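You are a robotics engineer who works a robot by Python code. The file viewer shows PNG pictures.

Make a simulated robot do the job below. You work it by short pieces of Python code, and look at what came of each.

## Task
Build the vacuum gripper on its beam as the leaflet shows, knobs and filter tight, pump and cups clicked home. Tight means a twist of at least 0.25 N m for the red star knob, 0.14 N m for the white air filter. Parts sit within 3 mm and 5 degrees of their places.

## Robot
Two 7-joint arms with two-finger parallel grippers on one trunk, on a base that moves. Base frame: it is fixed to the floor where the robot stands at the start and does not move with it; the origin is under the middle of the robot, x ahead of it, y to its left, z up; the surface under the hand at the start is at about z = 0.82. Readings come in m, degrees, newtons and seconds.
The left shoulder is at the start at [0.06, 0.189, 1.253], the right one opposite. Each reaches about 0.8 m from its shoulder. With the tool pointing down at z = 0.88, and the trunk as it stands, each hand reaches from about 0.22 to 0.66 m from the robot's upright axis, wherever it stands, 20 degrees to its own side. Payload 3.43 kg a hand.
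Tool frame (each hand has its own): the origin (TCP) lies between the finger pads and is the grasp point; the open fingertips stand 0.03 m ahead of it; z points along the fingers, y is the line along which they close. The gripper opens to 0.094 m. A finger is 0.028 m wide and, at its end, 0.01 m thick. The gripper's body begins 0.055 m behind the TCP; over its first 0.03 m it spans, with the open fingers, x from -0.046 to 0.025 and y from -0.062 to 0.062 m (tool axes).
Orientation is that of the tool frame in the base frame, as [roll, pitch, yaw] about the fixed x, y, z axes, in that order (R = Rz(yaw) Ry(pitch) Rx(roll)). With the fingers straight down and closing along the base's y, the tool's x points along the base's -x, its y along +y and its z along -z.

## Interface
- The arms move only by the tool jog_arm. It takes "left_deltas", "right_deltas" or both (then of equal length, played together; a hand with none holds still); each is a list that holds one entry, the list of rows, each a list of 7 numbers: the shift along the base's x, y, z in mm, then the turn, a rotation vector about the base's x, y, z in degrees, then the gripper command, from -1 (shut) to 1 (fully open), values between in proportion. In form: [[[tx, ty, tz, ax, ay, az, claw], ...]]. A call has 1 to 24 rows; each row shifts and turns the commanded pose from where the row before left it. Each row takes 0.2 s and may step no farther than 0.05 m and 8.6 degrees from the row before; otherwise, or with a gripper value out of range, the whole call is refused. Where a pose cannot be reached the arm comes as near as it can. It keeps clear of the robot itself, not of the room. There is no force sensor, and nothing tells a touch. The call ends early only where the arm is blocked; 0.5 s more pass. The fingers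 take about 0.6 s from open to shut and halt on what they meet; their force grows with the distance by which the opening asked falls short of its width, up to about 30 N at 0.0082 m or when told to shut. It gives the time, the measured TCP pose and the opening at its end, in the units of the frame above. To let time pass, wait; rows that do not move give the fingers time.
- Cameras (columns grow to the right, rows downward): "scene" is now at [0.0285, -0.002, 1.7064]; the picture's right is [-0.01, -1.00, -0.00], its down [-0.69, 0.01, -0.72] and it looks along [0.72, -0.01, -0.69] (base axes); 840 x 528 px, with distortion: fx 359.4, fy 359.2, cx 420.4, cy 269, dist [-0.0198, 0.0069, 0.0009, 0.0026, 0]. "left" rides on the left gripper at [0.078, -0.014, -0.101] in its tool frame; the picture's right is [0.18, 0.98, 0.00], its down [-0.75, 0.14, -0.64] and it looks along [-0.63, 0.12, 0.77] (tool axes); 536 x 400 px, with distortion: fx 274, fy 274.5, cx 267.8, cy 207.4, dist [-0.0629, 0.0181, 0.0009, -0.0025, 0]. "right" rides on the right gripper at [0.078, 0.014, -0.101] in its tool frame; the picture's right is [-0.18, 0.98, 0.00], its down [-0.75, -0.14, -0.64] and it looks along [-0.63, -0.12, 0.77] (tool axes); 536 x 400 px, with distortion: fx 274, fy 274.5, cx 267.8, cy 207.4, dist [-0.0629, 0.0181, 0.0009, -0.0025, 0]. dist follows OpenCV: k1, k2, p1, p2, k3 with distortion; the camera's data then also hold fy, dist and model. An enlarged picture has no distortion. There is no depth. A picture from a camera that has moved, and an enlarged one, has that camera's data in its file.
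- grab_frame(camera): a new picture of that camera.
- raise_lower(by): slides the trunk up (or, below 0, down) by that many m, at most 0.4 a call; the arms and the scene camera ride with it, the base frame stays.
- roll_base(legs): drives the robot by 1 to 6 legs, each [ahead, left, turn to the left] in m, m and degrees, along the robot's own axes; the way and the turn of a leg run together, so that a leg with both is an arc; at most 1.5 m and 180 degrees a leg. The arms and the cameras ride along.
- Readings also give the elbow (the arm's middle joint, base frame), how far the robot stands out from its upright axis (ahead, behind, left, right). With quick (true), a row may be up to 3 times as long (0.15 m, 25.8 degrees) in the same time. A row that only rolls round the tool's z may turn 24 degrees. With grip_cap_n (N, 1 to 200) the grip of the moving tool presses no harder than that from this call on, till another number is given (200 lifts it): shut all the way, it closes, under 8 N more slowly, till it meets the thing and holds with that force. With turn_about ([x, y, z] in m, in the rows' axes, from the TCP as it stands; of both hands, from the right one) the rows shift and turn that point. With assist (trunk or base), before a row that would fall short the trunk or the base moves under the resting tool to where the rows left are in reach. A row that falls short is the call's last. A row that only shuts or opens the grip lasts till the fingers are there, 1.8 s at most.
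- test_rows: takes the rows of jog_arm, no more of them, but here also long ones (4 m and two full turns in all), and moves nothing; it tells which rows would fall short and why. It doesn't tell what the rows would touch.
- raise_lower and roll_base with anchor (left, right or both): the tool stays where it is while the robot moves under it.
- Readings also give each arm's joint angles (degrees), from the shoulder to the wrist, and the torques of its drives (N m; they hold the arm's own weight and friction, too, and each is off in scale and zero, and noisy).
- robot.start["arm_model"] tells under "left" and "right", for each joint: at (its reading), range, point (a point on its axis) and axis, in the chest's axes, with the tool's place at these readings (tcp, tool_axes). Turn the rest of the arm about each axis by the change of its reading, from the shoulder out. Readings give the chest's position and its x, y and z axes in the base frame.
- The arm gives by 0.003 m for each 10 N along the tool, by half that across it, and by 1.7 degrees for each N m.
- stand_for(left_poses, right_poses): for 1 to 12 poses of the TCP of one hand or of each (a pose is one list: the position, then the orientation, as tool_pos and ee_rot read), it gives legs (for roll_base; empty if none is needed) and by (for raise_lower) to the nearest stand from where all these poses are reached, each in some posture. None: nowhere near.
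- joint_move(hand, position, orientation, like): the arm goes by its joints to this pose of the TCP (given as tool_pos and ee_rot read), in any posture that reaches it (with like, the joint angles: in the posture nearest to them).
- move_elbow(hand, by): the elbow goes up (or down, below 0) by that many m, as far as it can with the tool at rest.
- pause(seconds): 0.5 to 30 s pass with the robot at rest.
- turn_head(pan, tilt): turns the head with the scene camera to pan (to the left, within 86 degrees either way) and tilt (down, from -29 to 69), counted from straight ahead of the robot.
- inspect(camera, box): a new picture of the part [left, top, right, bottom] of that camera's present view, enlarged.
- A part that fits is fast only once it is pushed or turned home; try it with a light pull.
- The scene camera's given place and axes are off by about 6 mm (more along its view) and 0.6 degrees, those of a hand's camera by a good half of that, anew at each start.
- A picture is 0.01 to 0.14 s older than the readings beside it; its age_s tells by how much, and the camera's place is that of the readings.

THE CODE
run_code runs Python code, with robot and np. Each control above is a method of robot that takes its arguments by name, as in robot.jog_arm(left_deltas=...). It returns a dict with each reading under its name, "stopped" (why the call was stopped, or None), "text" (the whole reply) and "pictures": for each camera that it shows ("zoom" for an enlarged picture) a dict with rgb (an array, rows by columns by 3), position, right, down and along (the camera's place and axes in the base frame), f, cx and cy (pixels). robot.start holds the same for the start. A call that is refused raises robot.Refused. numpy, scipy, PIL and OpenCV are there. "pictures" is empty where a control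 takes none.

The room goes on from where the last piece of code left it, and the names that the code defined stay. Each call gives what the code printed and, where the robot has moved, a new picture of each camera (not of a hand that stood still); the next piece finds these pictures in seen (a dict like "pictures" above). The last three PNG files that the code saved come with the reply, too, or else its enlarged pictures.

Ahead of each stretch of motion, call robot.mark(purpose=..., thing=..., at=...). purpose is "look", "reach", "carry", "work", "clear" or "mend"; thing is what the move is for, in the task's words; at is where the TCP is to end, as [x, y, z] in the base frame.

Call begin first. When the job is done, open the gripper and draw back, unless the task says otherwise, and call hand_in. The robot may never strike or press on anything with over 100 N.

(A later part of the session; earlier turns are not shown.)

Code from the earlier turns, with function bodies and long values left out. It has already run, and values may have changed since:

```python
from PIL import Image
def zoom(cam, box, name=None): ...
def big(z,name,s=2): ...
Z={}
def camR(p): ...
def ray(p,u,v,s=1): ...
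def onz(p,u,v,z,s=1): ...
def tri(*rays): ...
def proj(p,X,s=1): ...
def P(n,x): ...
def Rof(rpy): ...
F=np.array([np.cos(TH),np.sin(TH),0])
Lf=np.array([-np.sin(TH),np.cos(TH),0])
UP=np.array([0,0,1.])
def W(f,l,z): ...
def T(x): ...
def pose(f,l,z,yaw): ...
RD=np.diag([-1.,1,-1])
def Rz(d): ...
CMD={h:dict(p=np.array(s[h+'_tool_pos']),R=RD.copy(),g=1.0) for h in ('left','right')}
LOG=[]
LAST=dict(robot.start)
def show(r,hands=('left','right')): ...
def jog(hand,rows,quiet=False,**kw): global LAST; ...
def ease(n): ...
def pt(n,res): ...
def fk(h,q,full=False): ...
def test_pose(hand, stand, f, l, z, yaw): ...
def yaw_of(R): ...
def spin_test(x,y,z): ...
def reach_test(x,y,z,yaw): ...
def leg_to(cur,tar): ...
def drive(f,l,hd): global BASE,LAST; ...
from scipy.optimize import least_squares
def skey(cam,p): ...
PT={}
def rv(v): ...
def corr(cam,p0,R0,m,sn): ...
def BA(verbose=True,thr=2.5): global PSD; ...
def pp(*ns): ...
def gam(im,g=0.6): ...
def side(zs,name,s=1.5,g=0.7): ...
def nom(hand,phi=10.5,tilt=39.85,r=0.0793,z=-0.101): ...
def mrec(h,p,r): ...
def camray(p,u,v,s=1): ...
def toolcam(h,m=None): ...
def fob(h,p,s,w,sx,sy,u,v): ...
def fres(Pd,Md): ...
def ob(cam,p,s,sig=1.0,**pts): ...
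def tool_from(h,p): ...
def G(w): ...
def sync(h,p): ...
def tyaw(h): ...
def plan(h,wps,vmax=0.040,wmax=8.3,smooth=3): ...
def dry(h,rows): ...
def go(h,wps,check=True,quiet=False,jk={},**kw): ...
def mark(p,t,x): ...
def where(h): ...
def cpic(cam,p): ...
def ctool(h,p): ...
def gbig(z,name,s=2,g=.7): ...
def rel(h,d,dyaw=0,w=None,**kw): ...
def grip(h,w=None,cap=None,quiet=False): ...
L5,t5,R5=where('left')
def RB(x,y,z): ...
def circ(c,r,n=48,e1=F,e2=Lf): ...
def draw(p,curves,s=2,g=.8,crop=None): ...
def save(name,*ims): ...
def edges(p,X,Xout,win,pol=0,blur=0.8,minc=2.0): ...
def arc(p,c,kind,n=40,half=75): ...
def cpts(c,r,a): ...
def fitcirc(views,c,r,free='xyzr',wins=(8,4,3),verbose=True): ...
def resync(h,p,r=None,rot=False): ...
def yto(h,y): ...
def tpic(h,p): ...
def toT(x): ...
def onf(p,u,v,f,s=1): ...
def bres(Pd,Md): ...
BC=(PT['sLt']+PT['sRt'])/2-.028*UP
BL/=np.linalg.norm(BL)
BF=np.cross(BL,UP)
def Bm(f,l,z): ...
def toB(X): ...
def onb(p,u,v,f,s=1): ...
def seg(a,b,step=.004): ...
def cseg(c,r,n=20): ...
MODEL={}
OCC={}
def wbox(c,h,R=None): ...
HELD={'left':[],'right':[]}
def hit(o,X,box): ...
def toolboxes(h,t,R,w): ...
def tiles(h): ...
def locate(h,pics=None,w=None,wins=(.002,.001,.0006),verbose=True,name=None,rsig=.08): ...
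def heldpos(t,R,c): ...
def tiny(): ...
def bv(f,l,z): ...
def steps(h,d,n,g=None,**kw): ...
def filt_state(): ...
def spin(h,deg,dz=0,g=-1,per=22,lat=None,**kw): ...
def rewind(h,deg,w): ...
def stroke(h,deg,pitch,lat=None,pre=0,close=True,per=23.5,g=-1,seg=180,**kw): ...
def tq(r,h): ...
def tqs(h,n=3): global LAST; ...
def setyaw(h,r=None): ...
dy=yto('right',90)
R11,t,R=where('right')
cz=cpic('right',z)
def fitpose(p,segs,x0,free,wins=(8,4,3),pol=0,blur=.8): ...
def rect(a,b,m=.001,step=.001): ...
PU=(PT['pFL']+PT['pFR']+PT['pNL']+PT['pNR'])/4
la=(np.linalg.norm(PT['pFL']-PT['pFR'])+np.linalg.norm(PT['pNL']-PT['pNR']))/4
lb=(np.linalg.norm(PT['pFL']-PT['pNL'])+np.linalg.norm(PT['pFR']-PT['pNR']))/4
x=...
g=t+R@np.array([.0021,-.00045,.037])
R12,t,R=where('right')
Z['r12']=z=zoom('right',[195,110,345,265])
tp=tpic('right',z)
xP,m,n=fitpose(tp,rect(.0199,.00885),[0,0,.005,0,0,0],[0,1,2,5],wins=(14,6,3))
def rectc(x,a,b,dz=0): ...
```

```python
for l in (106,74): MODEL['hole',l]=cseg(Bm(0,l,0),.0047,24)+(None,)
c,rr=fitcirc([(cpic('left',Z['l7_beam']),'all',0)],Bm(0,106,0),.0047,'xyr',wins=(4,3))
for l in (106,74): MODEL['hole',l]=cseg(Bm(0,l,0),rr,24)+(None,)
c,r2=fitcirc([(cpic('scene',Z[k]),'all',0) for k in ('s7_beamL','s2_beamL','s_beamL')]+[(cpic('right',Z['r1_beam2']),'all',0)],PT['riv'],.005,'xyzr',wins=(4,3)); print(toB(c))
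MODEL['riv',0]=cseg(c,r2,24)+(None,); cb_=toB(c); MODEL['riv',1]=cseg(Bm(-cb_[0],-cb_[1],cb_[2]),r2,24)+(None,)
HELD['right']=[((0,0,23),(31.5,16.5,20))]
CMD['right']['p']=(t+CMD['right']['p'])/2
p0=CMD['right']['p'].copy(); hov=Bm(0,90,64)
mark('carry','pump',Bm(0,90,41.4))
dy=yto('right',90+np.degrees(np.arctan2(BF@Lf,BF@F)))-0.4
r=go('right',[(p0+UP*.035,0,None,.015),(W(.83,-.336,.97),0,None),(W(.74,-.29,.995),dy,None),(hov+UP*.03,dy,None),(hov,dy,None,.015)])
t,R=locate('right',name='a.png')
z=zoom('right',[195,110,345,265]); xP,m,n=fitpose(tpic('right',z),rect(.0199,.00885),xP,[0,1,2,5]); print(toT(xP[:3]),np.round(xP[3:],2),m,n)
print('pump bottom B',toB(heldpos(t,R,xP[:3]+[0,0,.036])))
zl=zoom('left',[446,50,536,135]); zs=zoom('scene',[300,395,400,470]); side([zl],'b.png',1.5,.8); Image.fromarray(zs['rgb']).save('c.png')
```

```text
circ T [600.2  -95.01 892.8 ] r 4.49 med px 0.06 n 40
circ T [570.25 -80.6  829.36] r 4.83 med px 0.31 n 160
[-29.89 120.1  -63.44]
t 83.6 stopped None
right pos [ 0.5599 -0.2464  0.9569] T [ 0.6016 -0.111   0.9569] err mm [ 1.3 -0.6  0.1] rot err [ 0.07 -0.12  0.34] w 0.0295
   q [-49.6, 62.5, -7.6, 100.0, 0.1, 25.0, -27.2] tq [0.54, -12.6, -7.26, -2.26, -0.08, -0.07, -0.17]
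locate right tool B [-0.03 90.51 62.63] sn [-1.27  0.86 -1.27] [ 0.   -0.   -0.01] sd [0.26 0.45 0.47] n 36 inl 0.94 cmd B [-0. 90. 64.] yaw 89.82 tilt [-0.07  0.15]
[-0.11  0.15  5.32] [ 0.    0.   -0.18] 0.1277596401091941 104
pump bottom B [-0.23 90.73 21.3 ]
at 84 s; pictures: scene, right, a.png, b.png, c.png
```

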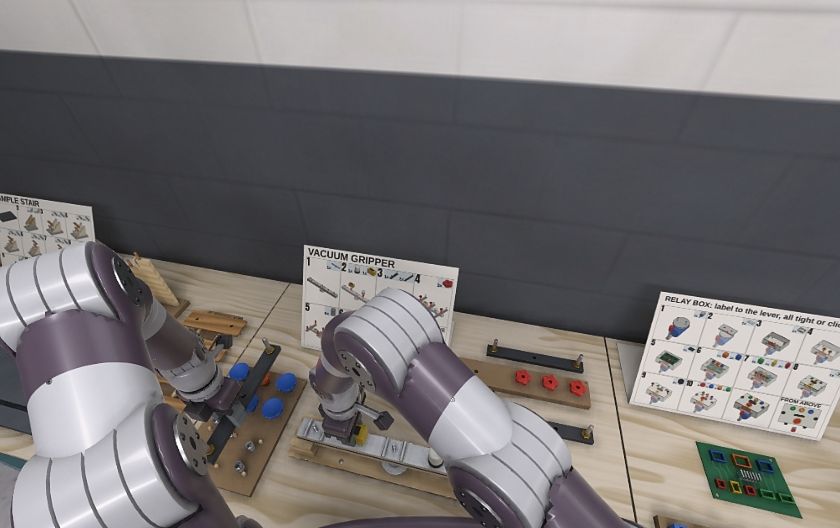

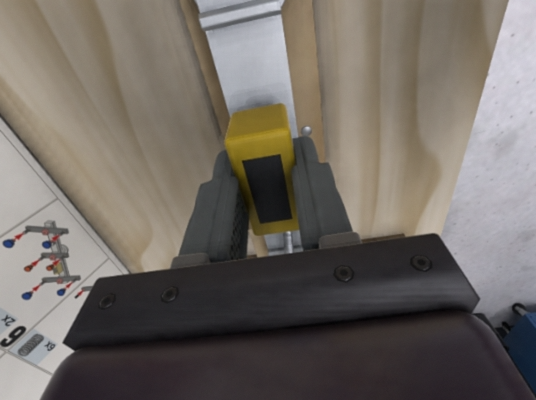

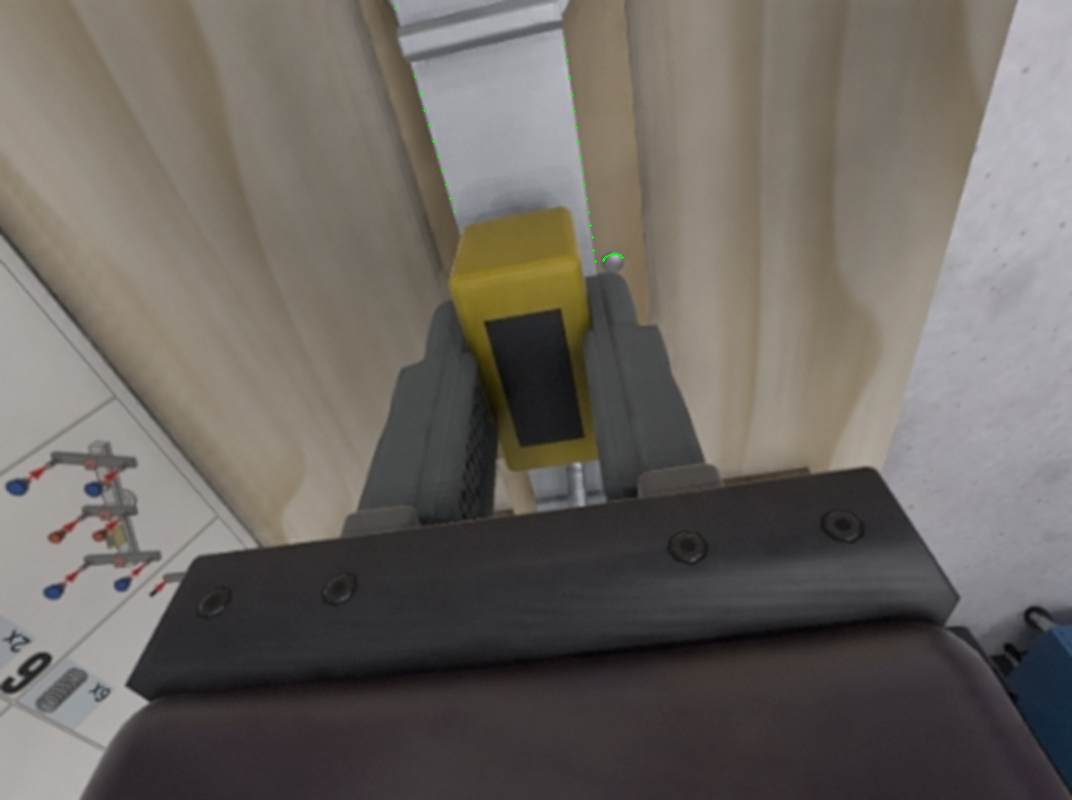

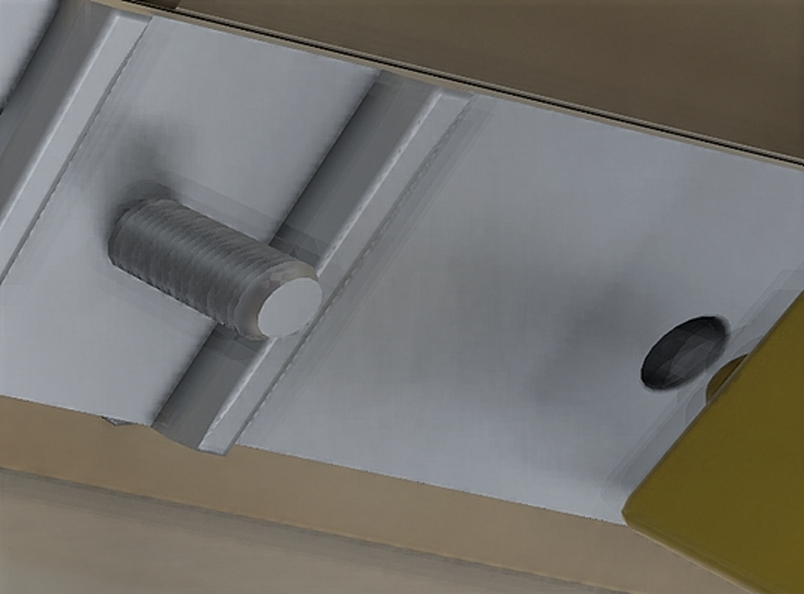

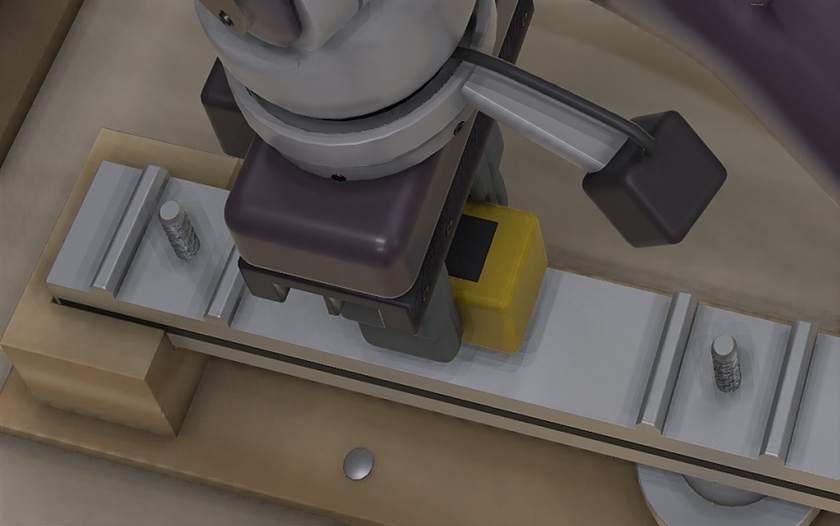

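```python
def align2d(cam,p,refs,s=1):
    """shift the picture's camera so that known points fall on their pixels (in the plane across the view)"""
    cp=cpic(cam,p); A=[];b=[]
    for X,(u,v) in refs:
        o,d=ray(cp,u,v,s); M=np.eye(3)-np.outer(d,d); A.append(M); b.append(M@(X-o))
    A=np.vstack(A+[np.eye(3)*.15]); b=np.concatenate(b+[np.zeros(3)]); dx=np.linalg.lstsq(A,b,rcond=None)[0]
    cp['position']=cp['position']+dx; print('shift',toT(dx),'res',toT(np.abs((A@dx-b)[:-3]).max())); return cp
cs=align2d('scene',zs,[(Bm(0,180,28),(171,211)),(Bm(0,0,28),(724,346)),(MODEL['riv',0][0].mean(0),(358.5,463))])
for u,v in ((497.5,222),(481,281)): print(toB(onz(cs,u,v,BC[2]+.0573)))
cl=align2d('left',zl,[(Bm(0,180,28),(289,307)),(Bm(0,106,0),(685,353))],1.5)
save('a.png',draw(cl,[circ(Bm(-.23,106.73,z_),.0035) for z_ in (11.3,9.3,7.3)]+[rectc(np.r_[Bm(-.23,90.73,21.3),0,0,90-13.26],.031,.015)],3,crop=(Bm(0,106,8),300)))
```

```text
shift [0.13 0.52 0.36] res 0.28
[ 8.89 71.53 57.3 ]
[-8.55 70.39 57.3 ]
shift [-0.17  0.52 -1.  ] res 0.13
at 84 s; pictures: a.png
```

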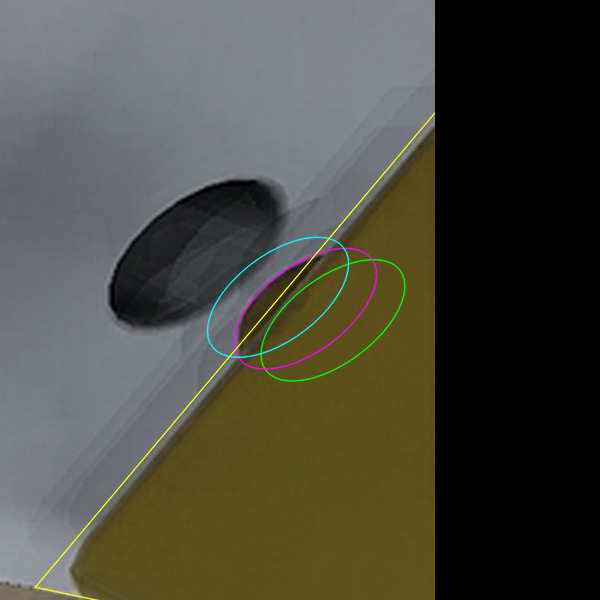

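```python
r=steps('right',bv(0,-.8,-7.5),3)
t,R=locate('right'); print('pump bottom B',toB(heldpos(t,R,xP[:3]+[0,0,.036])))
def scene_loc(z,refs,verbose=True):
    """refs: list of (centre,radius); shifts the scene camera so they fit"""
    cp=cpic('scene',z); obs=[]
    for c,rr in refs:
        c2,_=fitcirc([(cp,'all',0)],c,rr,'xy',wins=(4,3),verbose=False); obs.append((c,tuple(proj(cp,c2)[0])))
    return align2d('scene',z,obs)
zs=zoom('scene',[300,395,400,470]); cs=scene_loc(zs,[(Bm(0,180,28),.003),(Bm(0,0,28),.003)])
cP=heldpos(t,R,xP[:3]); yb=np.degrees(np.arctan2(BL[1],BL[0]))
sg=[seg([-.0199,-.008,0],[-.0199,.008,0],.0007),seg([-.019,-.00885,0],[-.014,-.00885,0],.0007),seg([-.019,.00885,0],[-.014,.00885,0],.0007)]
x,m,n=fitpose(cs,sg,np.r_[cP,0,0,yb],[0,1],wins=(5,3)); print('scene label',toB(x[:3]),m,n)
save('a.png',draw(cs,[rectc(x,.0199,.00885)],3,crop=(cP,250)))
```

```text
t 84.5 stopped None
right pos [ 0.5593 -0.2477  0.9503] T [ 0.6013 -0.1124  0.9503] err mm [ 0.9 -1.1  1. ] rot err [-0.02 -0.1   0.34] w 0.0295
   q [-49.6, 63.1, -7.3, 99.8, 0.1, 24.1, -27.2] tq [0.5, -12.17, -7.14, -2.17, -0.05, -0.05, -0.2]
locate right tool B [-0.23 89.31 56.06] sn [ 0.3  -0.07 -2.44] [-0.    0.    0.01] sd [0.42 1.46 0.47] n 26 inl 1.0 cmd B [-0.  89.2 56.5] yaw 89.77 tilt [-0.    0.07]
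pump bottom B [-0.38 89.47 14.74]
shift [-0.02  0.27 -0.4 ] res 0.18
scene label [-0.79 89.64 50.74] 0.0560145013288439 36
at 85 s; pictures: scene, right, a.png
```

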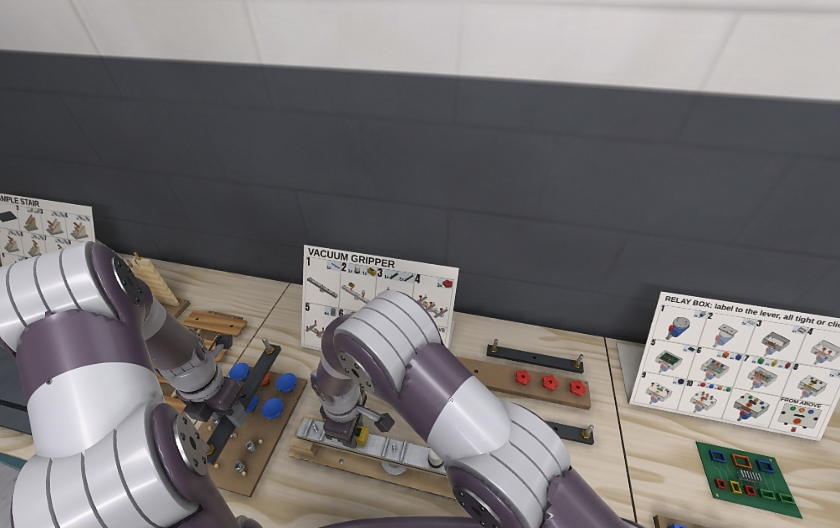

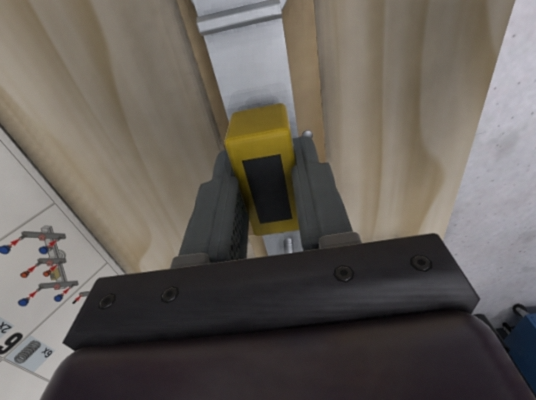

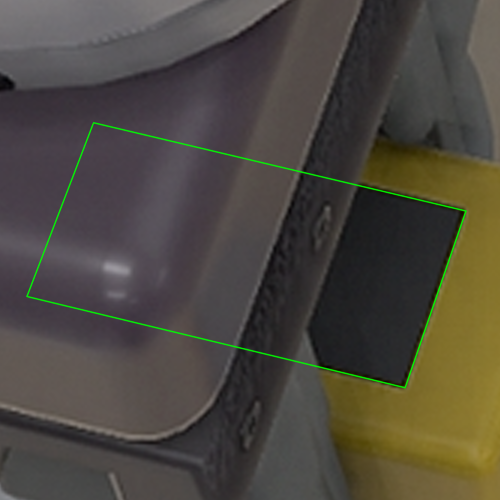

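```python
mark('work','pump',Bm(0,90,41.4))
r=jog('right',[list(bv(.4,.3,-1.5))+[0,0,0,-1]]+[list(bv(0,0,-2.5))+[0,0,0,-1]]*4)
def pump_state():
    global xP
    t,R=locate('right'); z=zoom('right',[195,110,345,265]); xP,m,n=fitpose(tpic('right',z),rect(.0199,.00885),xP,[0,1,2,5],wins=(10,4,3))
    print('in hand',toT(xP[:3]),'pump bottom B',toB(heldpos(t,R,xP[:3]+[0,0,.036]))); return t,R
t,R=pump_state(); zl=zoom('left',[446,50,536,135]); side([zl],'a.png',1,.8)
```

```text
t 85.8 stopped None
right pos [ 0.5594 -0.2482  0.9376] T [ 0.6015 -0.1129  0.9376] err mm [ 0.6 -1.8 -0.2] rot err [-0.02 -0.1   0.34] w 0.0295
   q [-49.5, 64.8, -6.8, 98.5, 0.1, 23.3, -27.3] tq [0.32, -12.59, -7.07, -2.54, -0.16, 0.06, -0.08]
locate right tool B [ 0.27 88.89 44.08] sn [-0.32  0.08 -1.29] [-0.  0.  0.] sd [0.41 1.46 0.41] n 23 inl 1.0 cmd B [ 0.4 89.5 45. ] yaw 89.85 tilt [-0.05  0.06]
in hand [-0.11  0.15  5.33] pump bottom B [ 0.09 89.05  2.75]
at 86 s; pictures: scene, right, a.png
```

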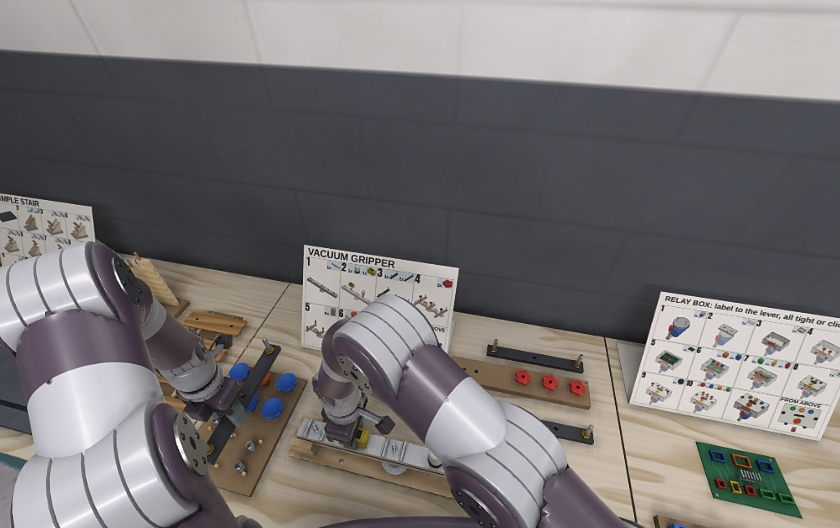

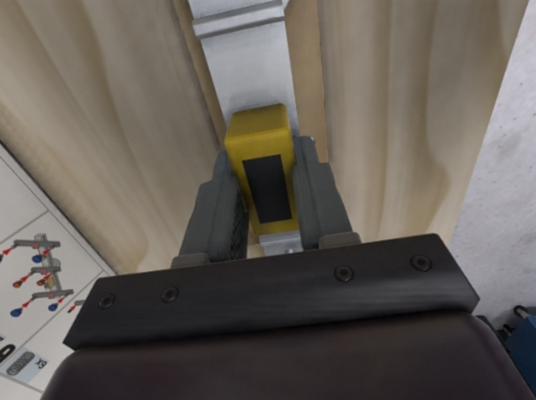

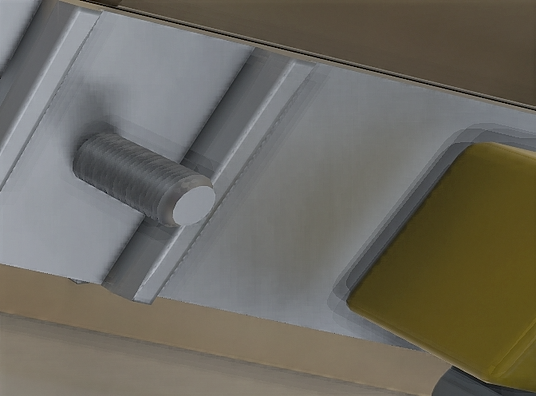

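```python
zl0=zl
r=steps('right',bv(0,.2,-9.5),5)
t,R=pump_state(); zl1=zoom('left',[446,50,536,135]); side([zl0,zl1],'a.png',1,.8)
```

```text
t 87.3 stopped None
right pos [ 0.5581 -0.2476  0.9367] T [ 0.6001 -0.1126  0.9367] err mm [-0.8 -1.4  8.4] rot err [-0.19  0.05  0.24] w 0.0295
   q [-49.4, 65.5, -6.8, 97.5, 0.0, 24.0, -27.3] tq [0.46, -6.22, -3.51, -1.48, 0.06, -1.71, -0.15]
locate right tool B [ 0.07 88.86 42.57] sn [-1.08  0.26 -1.26] [-0.    0.01  0.02] sd [0.41 1.46 0.42] n 23 inl 1.0 cmd B [ 0.4 89.7 35.5] yaw 89.76 tilt [ 0.01 -0.06]
in hand [-0.2   0.14  5.42] pump bottom B [-0.06 89.02  1.15]
at 87 s; pictures: scene, a.png
```

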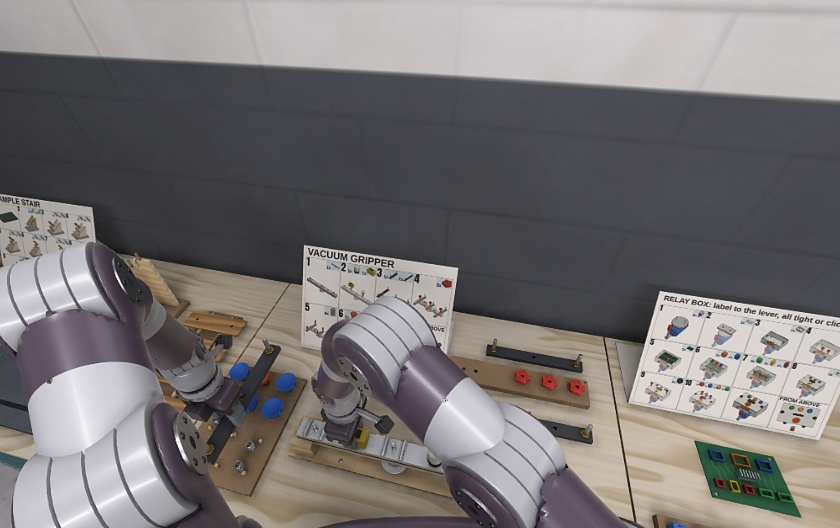

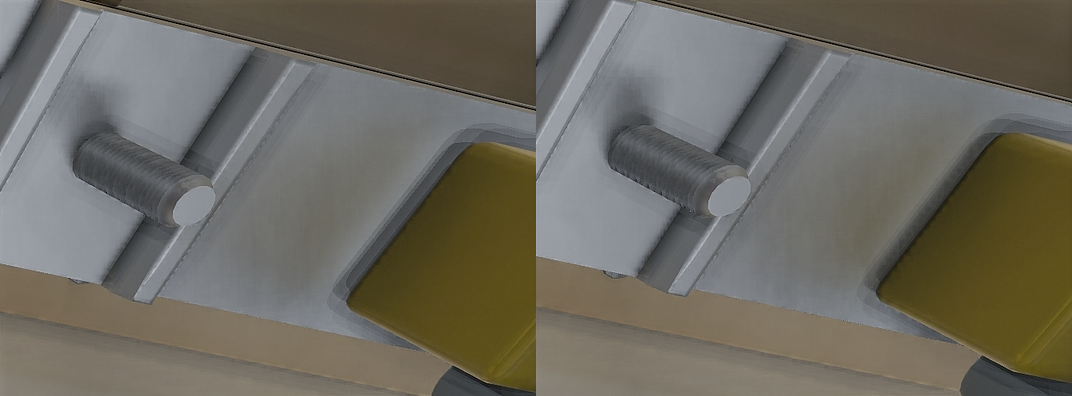

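```python
def pump_z_left(zl):
    cp=cpic('left',zl); c2,_=fitcirc([(cp,'all',0)],Bm(0,180,28),.003,'xy',wins=(14,6,3),verbose=False)
    cp['position']=cp['position']+Bm(0,180,28)-c2
    x,m,n=fitpose(cp,[seg(bv(-.010,0,0),bv(.010,0,0),.0005)],np.r_[Bm(0,119.7,1.5),0,0,0],[2],wins=(14,5,3)); return toB(x[:3])[2],round(m,2)
r=steps('right',bv(0,0,-4),2)
t,R=pump_state(); zl2=zoom('left',[446,50,536,135]); print([pump_z_left(z) for z in (zl0,zl1,zl2)]); tiny()
```

```text
t 87.9 stopped None
right pos [ 0.5581 -0.2476  0.9367] T [ 0.6001 -0.1126  0.9367] err mm [-0.8 -1.4 12.4] rot err [-0.22 -0.05  0.24] w 0.0295
   q [-49.5, 65.6, -6.8, 97.3, -0.2, 24.0, -27.0] tq [-0.72, -3.29, -2.53, -1.21, 0.26, -1.77, -0.02]
locate right tool B [ 0.02 88.87 42.57] sn [-1.08  0.26 -1.22] [-0.    0.01  0.02] sd [0.41 1.46 0.42] n 23 inl 1.0 cmd B [ 0.4 89.7 31.5] yaw 89.75 tilt [ 0.08 -0.02]
in hand [-0.23  0.12  5.42] pump bottom B [-0.04 89.08  1.15]
[(np.float64(-1.12), np.float64(0.19)), (np.float64(1.0), np.float64(0.06)), (np.float64(0.8), np.float64(0.05))]
at 88 s; pictures: scene, t.png
```

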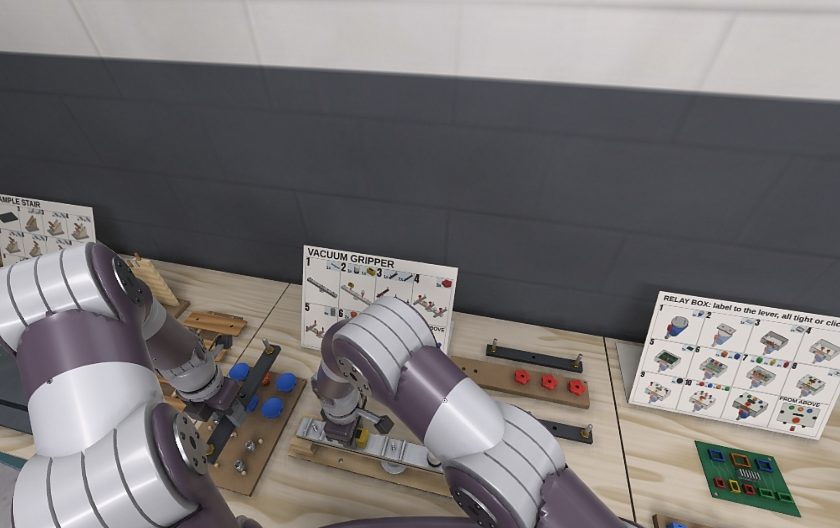

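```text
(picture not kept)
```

```python
r=steps('right',bv(0,0,15.5),4)
t,R=pump_state(); zl3=zoom('left',[446,50,536,135]); print([pump_z_left(z) for z in (zl2,zl3)]); side([zl2,zl3],'a.png',1,.8)
```

```text
t 88.9 stopped None
right pos [ 0.5581 -0.2476  0.9367] T [ 0.6001 -0.1126  0.9367] err mm [-0.8 -1.4 -3.1] rot err [-0.19  0.05  0.24] w 0.0295
   q [-49.6, 64.7, -6.4, 98.3, -0.3, 23.3, -26.8] tq [0.01, -15.92, -9.19, -3.26, 0.2, -0.23, -0.13]
locate right tool B [ 0.06 88.88 42.53] sn [-1.07  0.25 -1.24] [-0.    0.01  0.02] sd [0.41 1.46 0.42] n 23 inl 1.0 cmd B [ 0.4 89.7 47. ] yaw 89.76 tilt [ 0.04 -0.03]
in hand [-0.24  0.12  5.43] pump bottom B [-0.02 89.09  1.1 ]
[(np.float64(0.8), np.float64(0.05)), (np.float64(1.29), np.float64(0.05))]
at 89 s; pictures: scene, a.png
```

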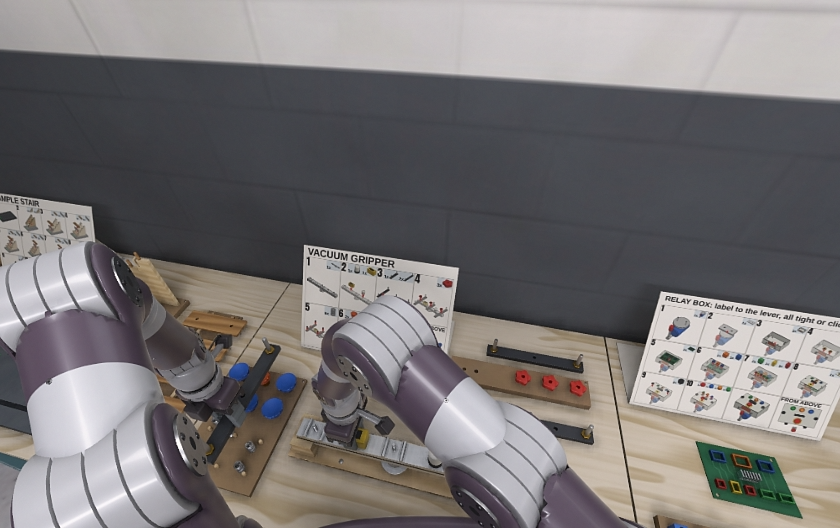

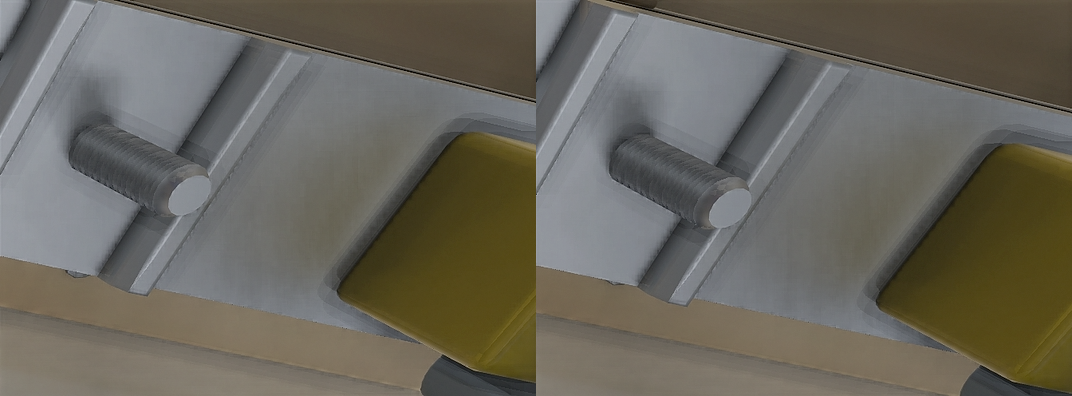

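```python
OCC['pump']=wbox(Bm(0,90,18.5),(31,15.5,18.5)); MODEL.pop(('hole',106)); MODEL.pop(('hole',74))
def barsegs(x0,x1,hw=.015): return [seg([x0,sg*hw,0],[x1,sg*hw,0],.002) for sg in (-1,1)]
def xcirc(r,n=36):
    a=np.linspace(0,2*np.pi,n,endpoint=False); return np.stack([r*np.cos(a),r*np.sin(a),0*a],1),np.stack([-np.sin(a),np.cos(a),0*a],1)
za=zoom('left',[190,0,390,150]); zh=zoom('left',[240,58,330,126]); tp=tpic('left',za); th=tpic('left',zh)
c0=onz(th,*proj(th,[.044,0,.0195])[0],.0195)
t5_,R5_=ctool('left',L5); print('expected',toT(R5_.T@(PT['A2h']-t5_)))
for nm,pic in (('l5',Z['l5']),('l6',Z['l6']),('now',za)):
    x,m,n=fitpose(tpic('left',pic),barsegs(-.022,.028),[.044,0,.0195,0,0,0],[1,2,5],wins=(6,3,2)); print(nm,toT(x[:3]),np.round(x[3:],2),m,n)
gbig(zh,'a.png',2,.5)
print(proj(th,circ(np.array([.044,0,.0195]),.0052,4,np.array([1,0,0]),np.array([0,1,0])),2))
```

```text
expected [44.15 -0.16 18.84]
l5 [44.   -0.67 15.68] [ 0.    0.   -0.07] 0.1167283700522302 47
l6 [44.   -0.1  18.17] [ 0.   0.  -0.1] 0.065265617076824 50
now [44.    0.03 18.33] [ 0.    0.   -0.07] 0.06823400478770897 48
[[563.4049 243.2062]
 [670.6837 422.9324]
 [499.3019 539.5845]
 [388.5433 368.3953]
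 [563.4049 243.2062]]
at 89 s; pictures: a.png
```

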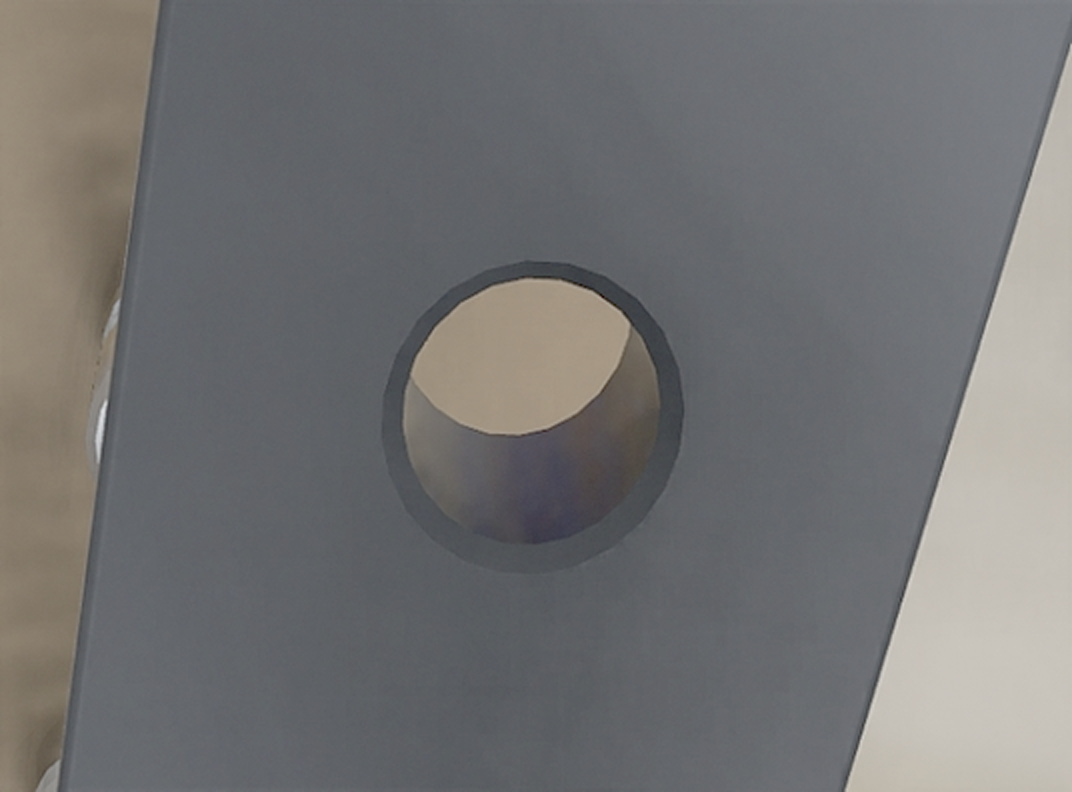

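```python
def hole_fit(h,z,zt,x0):
    th=tpic(h,z)
    c,r_=fitcirc([(th,'all',1)],[x0,0,zt],.0055,'xyr',wins=(16,6,3),verbose=False)
    return c,r_
th=tpic('left',zh); c0=onz(th,533,417,.0188,2); print(toT(c0))
c,r_=fitcirc([(th,'all',1)],c0,.0055,'xyr',wins=(4,3),verbose=False); print('outer',toT(c),r_)
c2,r2=fitcirc([(th,'all',-1)],c0+[0,0,.0008],.0047,'xyr',wins=(4,3),verbose=False); print('bore',toT(c2),r2)
c3,r3=fitcirc([(th,[(140,220)],-1)],c2+[0,0,.0105],r2,'z',wins=(14,5,3),verbose=False); print('bottom',toT(c3))
HA=c.copy(); HELD['left']=[((HA[0]*1e3,0,25),(128,16.5,8)),((HA[0]*1e3-112,0,-5),(12,12,25)),((HA[0]*1e3+112,0,-5),(6,6,25))]
def go2(wl,wr,padl=0,padr=0,**kw):
    global LAST
    a=[[0,0,0,0,0,0,CMD['left']['g']]]*padl+plan('left',wl,**kw); b=[[0,0,0,0,0,0,CMD['right']['g']]]*padr+plan('right',wr,**kw); n=max(len(a),len(b))
    a+=[[0,0,0,0,0,0,a[-1][6]]]*(n-len(a)); b+=[[0,0,0,0,0,0,b[-1][6]]]*(n-len(b))
    fl=lambda rows:[[[float(v) for v in q] for q in rows]]
    if n<=24:
        t_=robot.test_rows(left_deltas=fl(a),right_deltas=fl(b))['text']; print(t_)
        if 'short' in t_: raise RuntimeError(t_)
    for i in range(0,n,24):
        r=robot.jog_arm(left_deltas=fl(a[i:i+24]),right_deltas=fl(b[i:i+24])); LAST=r
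        for h,rows in (('left',a[i:i+24]),('right',b[i:i+24])):
            c=CMD[h]
            for row in rows: c['p']=c['p']+np.array(row[:3])/1000; c['R']=Rz(row[5])@c['R']; c['g']=row[6]
            LOG.append(dict(hand=h,r=r,p=c['p'].copy(),R=c['R'].copy(),g=c['g']))
        if r.get('stopped'): print(r['text']); break
    show(r); return r
dS=PT['Slt']-PT['Srt']; dS[2]=0; dS/=np.linalg.norm(dS); yS=np.degrees(np.arctan2(dS@Lf,dS@F)); print(yS)
mark('clear','pump',Bm(0,90,100))
r=jog('right',[[0,0,-2.5,0,0,0,-1],[0,0,0,0,0,0,G(.048)]],quiet=True); HELD['right']=[]
gS=PT['Sh']+.039*dS; gS[2]=.852
p0=CMD['right']['p'].copy(); dy=yto('right',yS)
hl=Bm(-HA[0]*1e3,180,31+28+4); dl=yto('left',180.04)
mark('reach','short cross arm',gS)
r=go2([(hl+UP*.04,dl,None,.03),(hl,dl,None,.015)],[(p0+UP*.062,0,None,.03),(W(.70,-.42,.99),dy,None),(np.r_[gS[:2],.94],dy,None),(np.r_[gS[:2],.89],dy,None,.025)],padl=4)
t,R=locate('left'); print('hole B',toB(heldpos(t,R,HA)))
zh=zoom('left',[240,58,330,126]); R13,_,_=where('right'); Z['r13']=zoom('right',[190,0,370,200]); side([zh,Z['r13']],'a.png',1.4,.6)
```

```text
[43.5   0.17 18.8 ]
outer [43.33  0.18 18.8 ] 0.005420640137518438
bore [43.33  0.18 19.6 ] 0.004629492233932185
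bottom [43.33  0.18 32.31]
89.89973096933376
every row is in reach
t 94.5 stopped None
left pos [ 0.5361 -0.1481  0.957 ] T [ 0.5558 -0.0208  0.957 ] err mm [-1.1  0.1  1.2] rot err [-0.17  0.14  0.26] w 0.0296
   q [12.3, 23.9, 43.0, 111.5, 8.9, 1.6, 145.9] tq [0.49, -7.65, -5.8, -1.19, 0.1, -0.16, 0.03]
right pos [ 0.6131 -0.6739  0.8896] T [ 0.7517 -0.5148  0.8896] err mm [-0.3 -0.1 -0.4] rot err [-0.07  0.12  0.6 ] w 0.0481
   q [15.4, 60.7, 6.5, 109.1, 1.2, 3.6, -93.8] tq [0.32, -10.7, -5.7, -0.74, -0.11, -0.08, -0.16]
locate left tool B [-45.02 180.09  62.66] sn [-0.94  0.39 -2.  ] [ 0.   -0.01 -0.04] sd [0.23 0.28 0.27] n 69 inl 0.72 cmd B [-43.33 180.    63.  ] yaw -179.65 tilt [ 0.03 -0.35]
hole B [ -1.68 180.06  43.88]
right cam-tool T [ 751.4 -514.4  889.7] minus cmd (T) [-0.6  0.2 -0.3] rot [0.11 0.   0.41] yaw 90.31
at 95 s; pictures: scene, right, left, a.png
```

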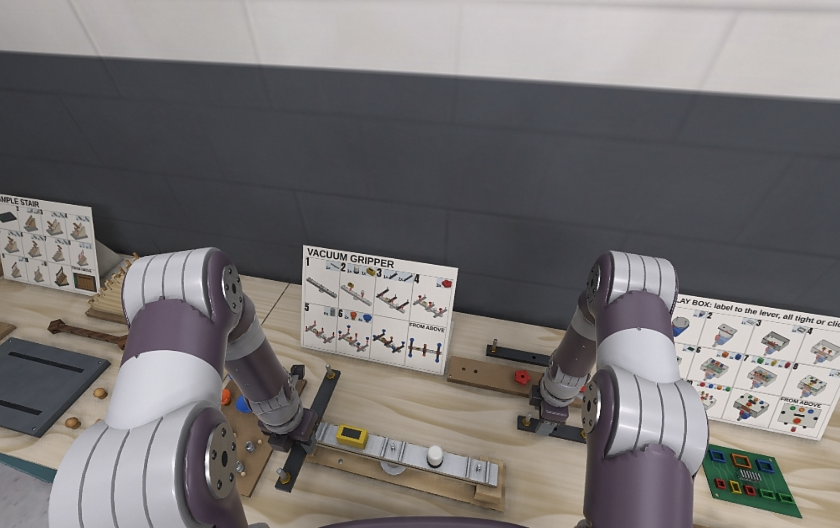

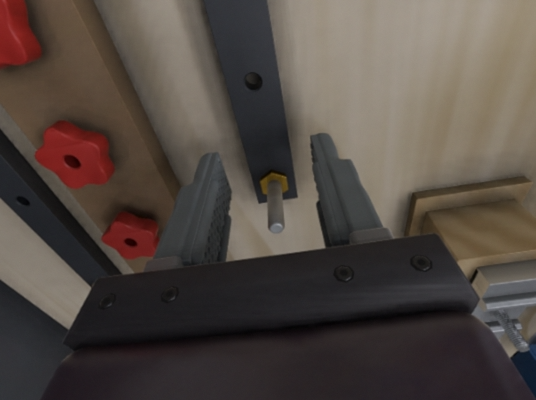

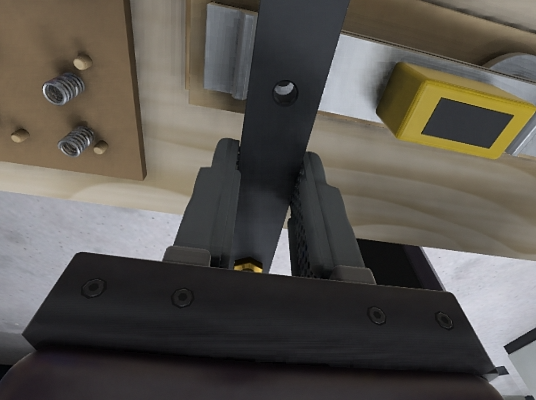

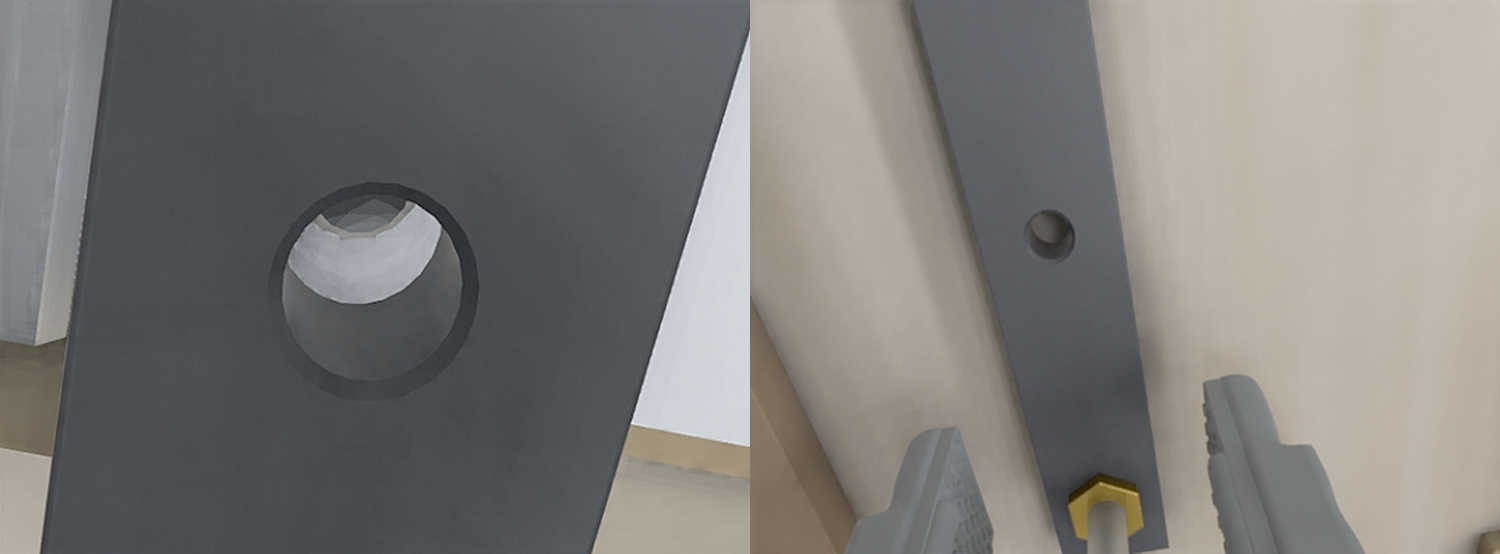

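```python
def stud_through(h,z,l):
    cp=cpic(h,z); c,r_=fitcirc([(cp,[(150,210)],0)],Bm(0,l,28),.003,'xy',wins=(5,3),verbose=False); return cp
mark('carry','long cross arm',Bm(-43.3,180,31))
r=jog('left',[list(bv(.85,0,-1.2))+[0,0,-.2,-1]]*2)
t,R=locate('left'); print('hole B',toB(heldpos(t,R,HA)))
zh=zoom('left',[240,58,330,126]); cp=cpic('left',zh)
save('a.png',draw(cp,[circ(Bm(0,180,28),.003),circ(Bm(0,180,27),.004),circ(heldpos(t,R,HA+[0,0,.012]),.0046)],2,.6,crop=(heldpos(t,R,HA),220)))
```

```text
t 95.3 stopped None
left pos [ 0.5387 -0.1475  0.9545] T [ 0.5582 -0.0196  0.9545] err mm [-0.1  1.1  1.1] rot err [-0.07 -0.29  0.16] w 0.0296
   q [12.1, 24.4, 43.5, 110.5, 10.1, 1.3, 144.4] tq [0.35, -7.72, -5.76, -1.26, 0.13, -0.26, 0.01]
locate left tool B [-42.76 180.15  58.97] sn [-0.19 -1.07 -2.24] [-0.02 -0.02 -0.09] sd [0.22 0.25 0.36] n 66 inl 0.79 cmd B [-41.63 180.    60.6 ] yaw 179.9 tilt [ 0.16 -0.1 ]
hole B [  0.62 179.86  40.29]
at 95 s; pictures: scene, left, a.png
```

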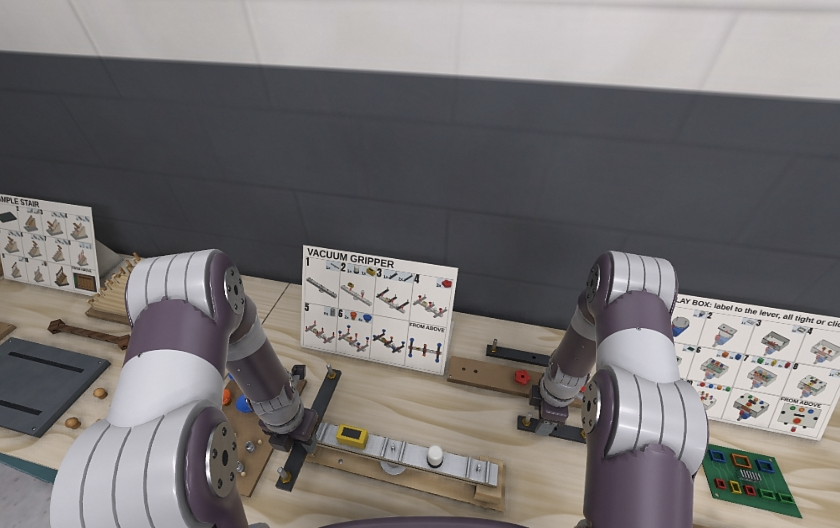

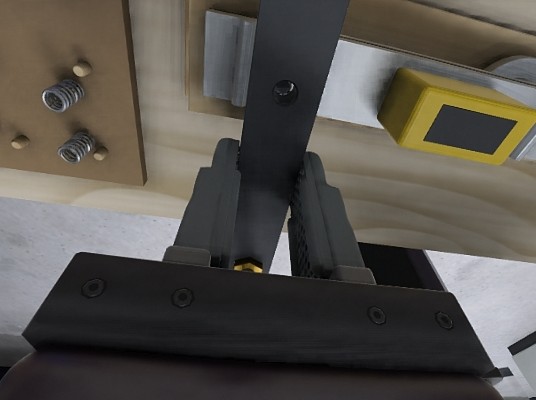

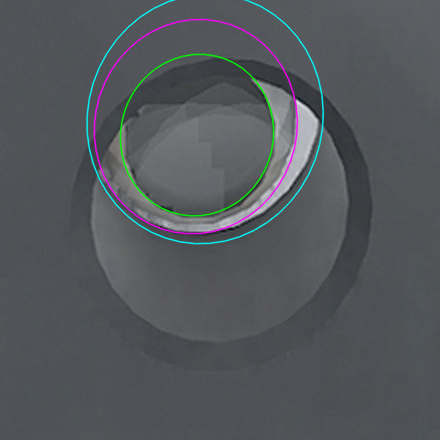

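```python
def lower(h,total,chunk=8.0,tol=3.5,lat=None,v=3.0):
    """go down in stretches; stop when the hand lags behind its aim by more than tol mm"""
    e0=LAST[h+'_tool_pos'][2]-CMD[h]['p'][2]; done=0
    while done<total-1e-6:
        d=min(chunk,total-done); dv=np.array([0,0,-d],float)+(lat if (lat is not None and done==0) else 0)
        r=steps(h,dv,max(1,int(np.ceil(d/v))),quiet=True); done+=d
        lag=1e3*(r[h+'_tool_pos'][2]-CMD[h]['p'][2]-e0); print('down',round(done,1),'lag',round(lag,1),'tq',r[h+'_joint torques'])
        if lag>tol or r.get('stopped'): print('HALT'); break
    return r
r=lower('left',29.7,10,lat=bv(-.3,0,0),v=4)
t,R=locate('left'); print('hole B',toB(heldpos(t,R,HA)))
zh=zoom('left',[190,20,390,170]); gbig(zh,'a.png',1.3,.6)
```

```text
down 10 lag -0.5 tq [0.45, -8.27, -5.66, -1.44, 0.15, -0.21, 0.02]
down 20 lag -1.1 tq [0.3, -8.31, -5.59, -1.62, 0.15, -0.17, -0.02]
down 29.7 lag 0.8 tq [0.33, -7.47, -5.51, -1.97, 0.11, -0.3, 0.01]
locate left tool B [-43.65 179.71  30.88] sn [-0.37 -1.44 -2.12] [-0.06  0.02  0.  ] sd [0.17 0.16 0.23] n 85 inl 0.69 cmd B [-41.93 180.    30.9 ] yaw 179.83 tilt [ 0.17 -0.13]
hole B [ -0.26 179.36  12.22]
at 98 s; pictures: scene, left, a.png
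```

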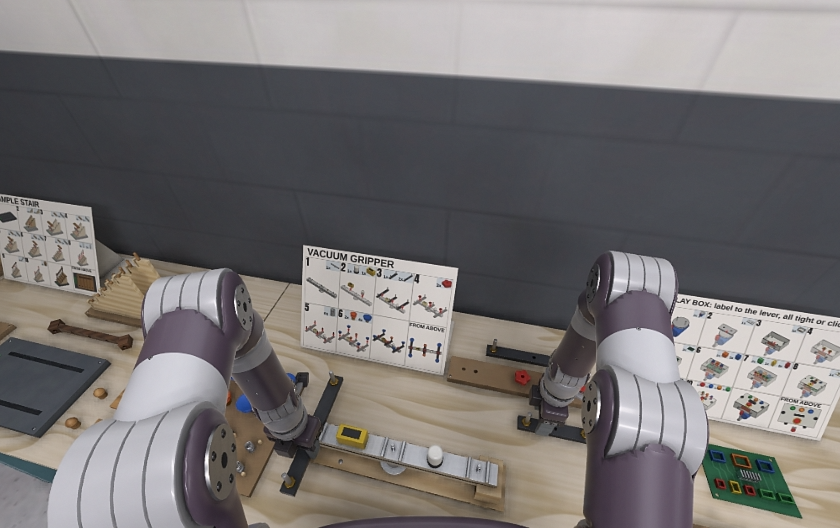

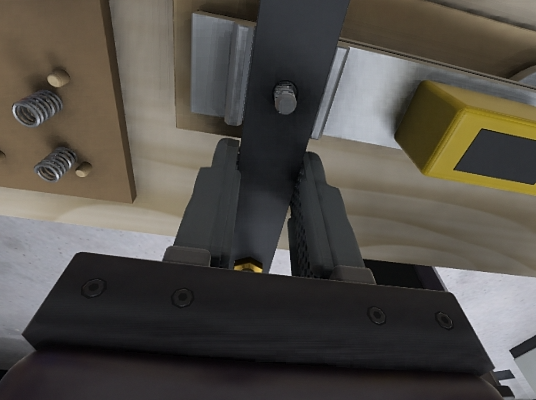

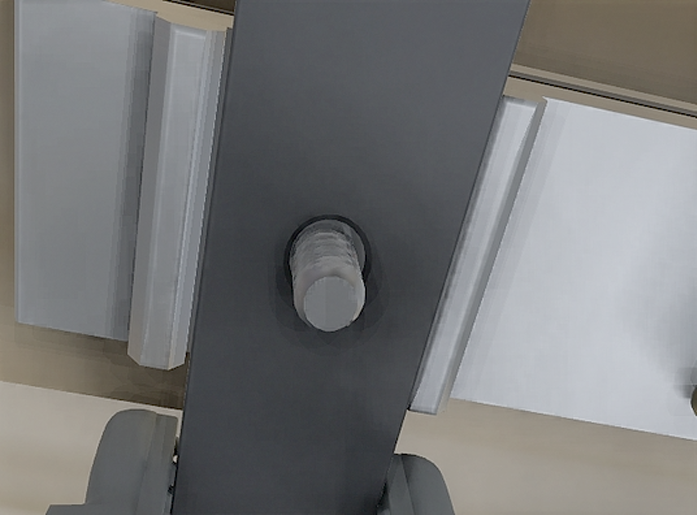

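```python
def add_arm(l,half):
    OCC['arm',l]=wbox(Bm(0,l,6),(half+16,14.6,5.7))
    for sg in (-1,1):
        OCC['pin',l,sg]=wbox(Bm(sg*half,l,36),(5,5,24)); OCC['nut',l,sg]=wbox(Bm(sg*half,l,14),(11,11,2.5))
    for d in (-15.5,15.5): MODEL.pop(('rib',l,d),None)
    for k in [k for k in MODEL if k[0]=='edge' and k[2]==l-14]: MODEL.pop(k)
add_arm(180,112)
tp=tpic('right',Z['r13']); t,R=ctool('right',R13); e=R.T@(PT['Sh']-t); print('expected',toT(e))
c0=onz(tp,1049-750,236,e[2],1.4); c,r_=fitcirc([(tp,'all',1)],c0,.00542,'xyr',wins=(4,3),verbose=False); print(toT(c),r_)
x,m,n=fitpose(tp,barsegs(-.06,.03),np.r_[c,0,0,0],[1,2,5],wins=(6,3,2)); print(toT(x[:3]),np.round(x[3:],2),m,n)
save('a.png',draw(tp,[circ(c,r_),rectc(x,.084,.015)],1.4,.6))
```

```text
expected [39.32 -0.33 57.59]
[38.32 -1.3  57.59] 0.005354786827812872
[38.32 -1.23 49.53] [0.   0.   0.26] 0.15271014389893622 90
at 98 s; pictures: a.png
```

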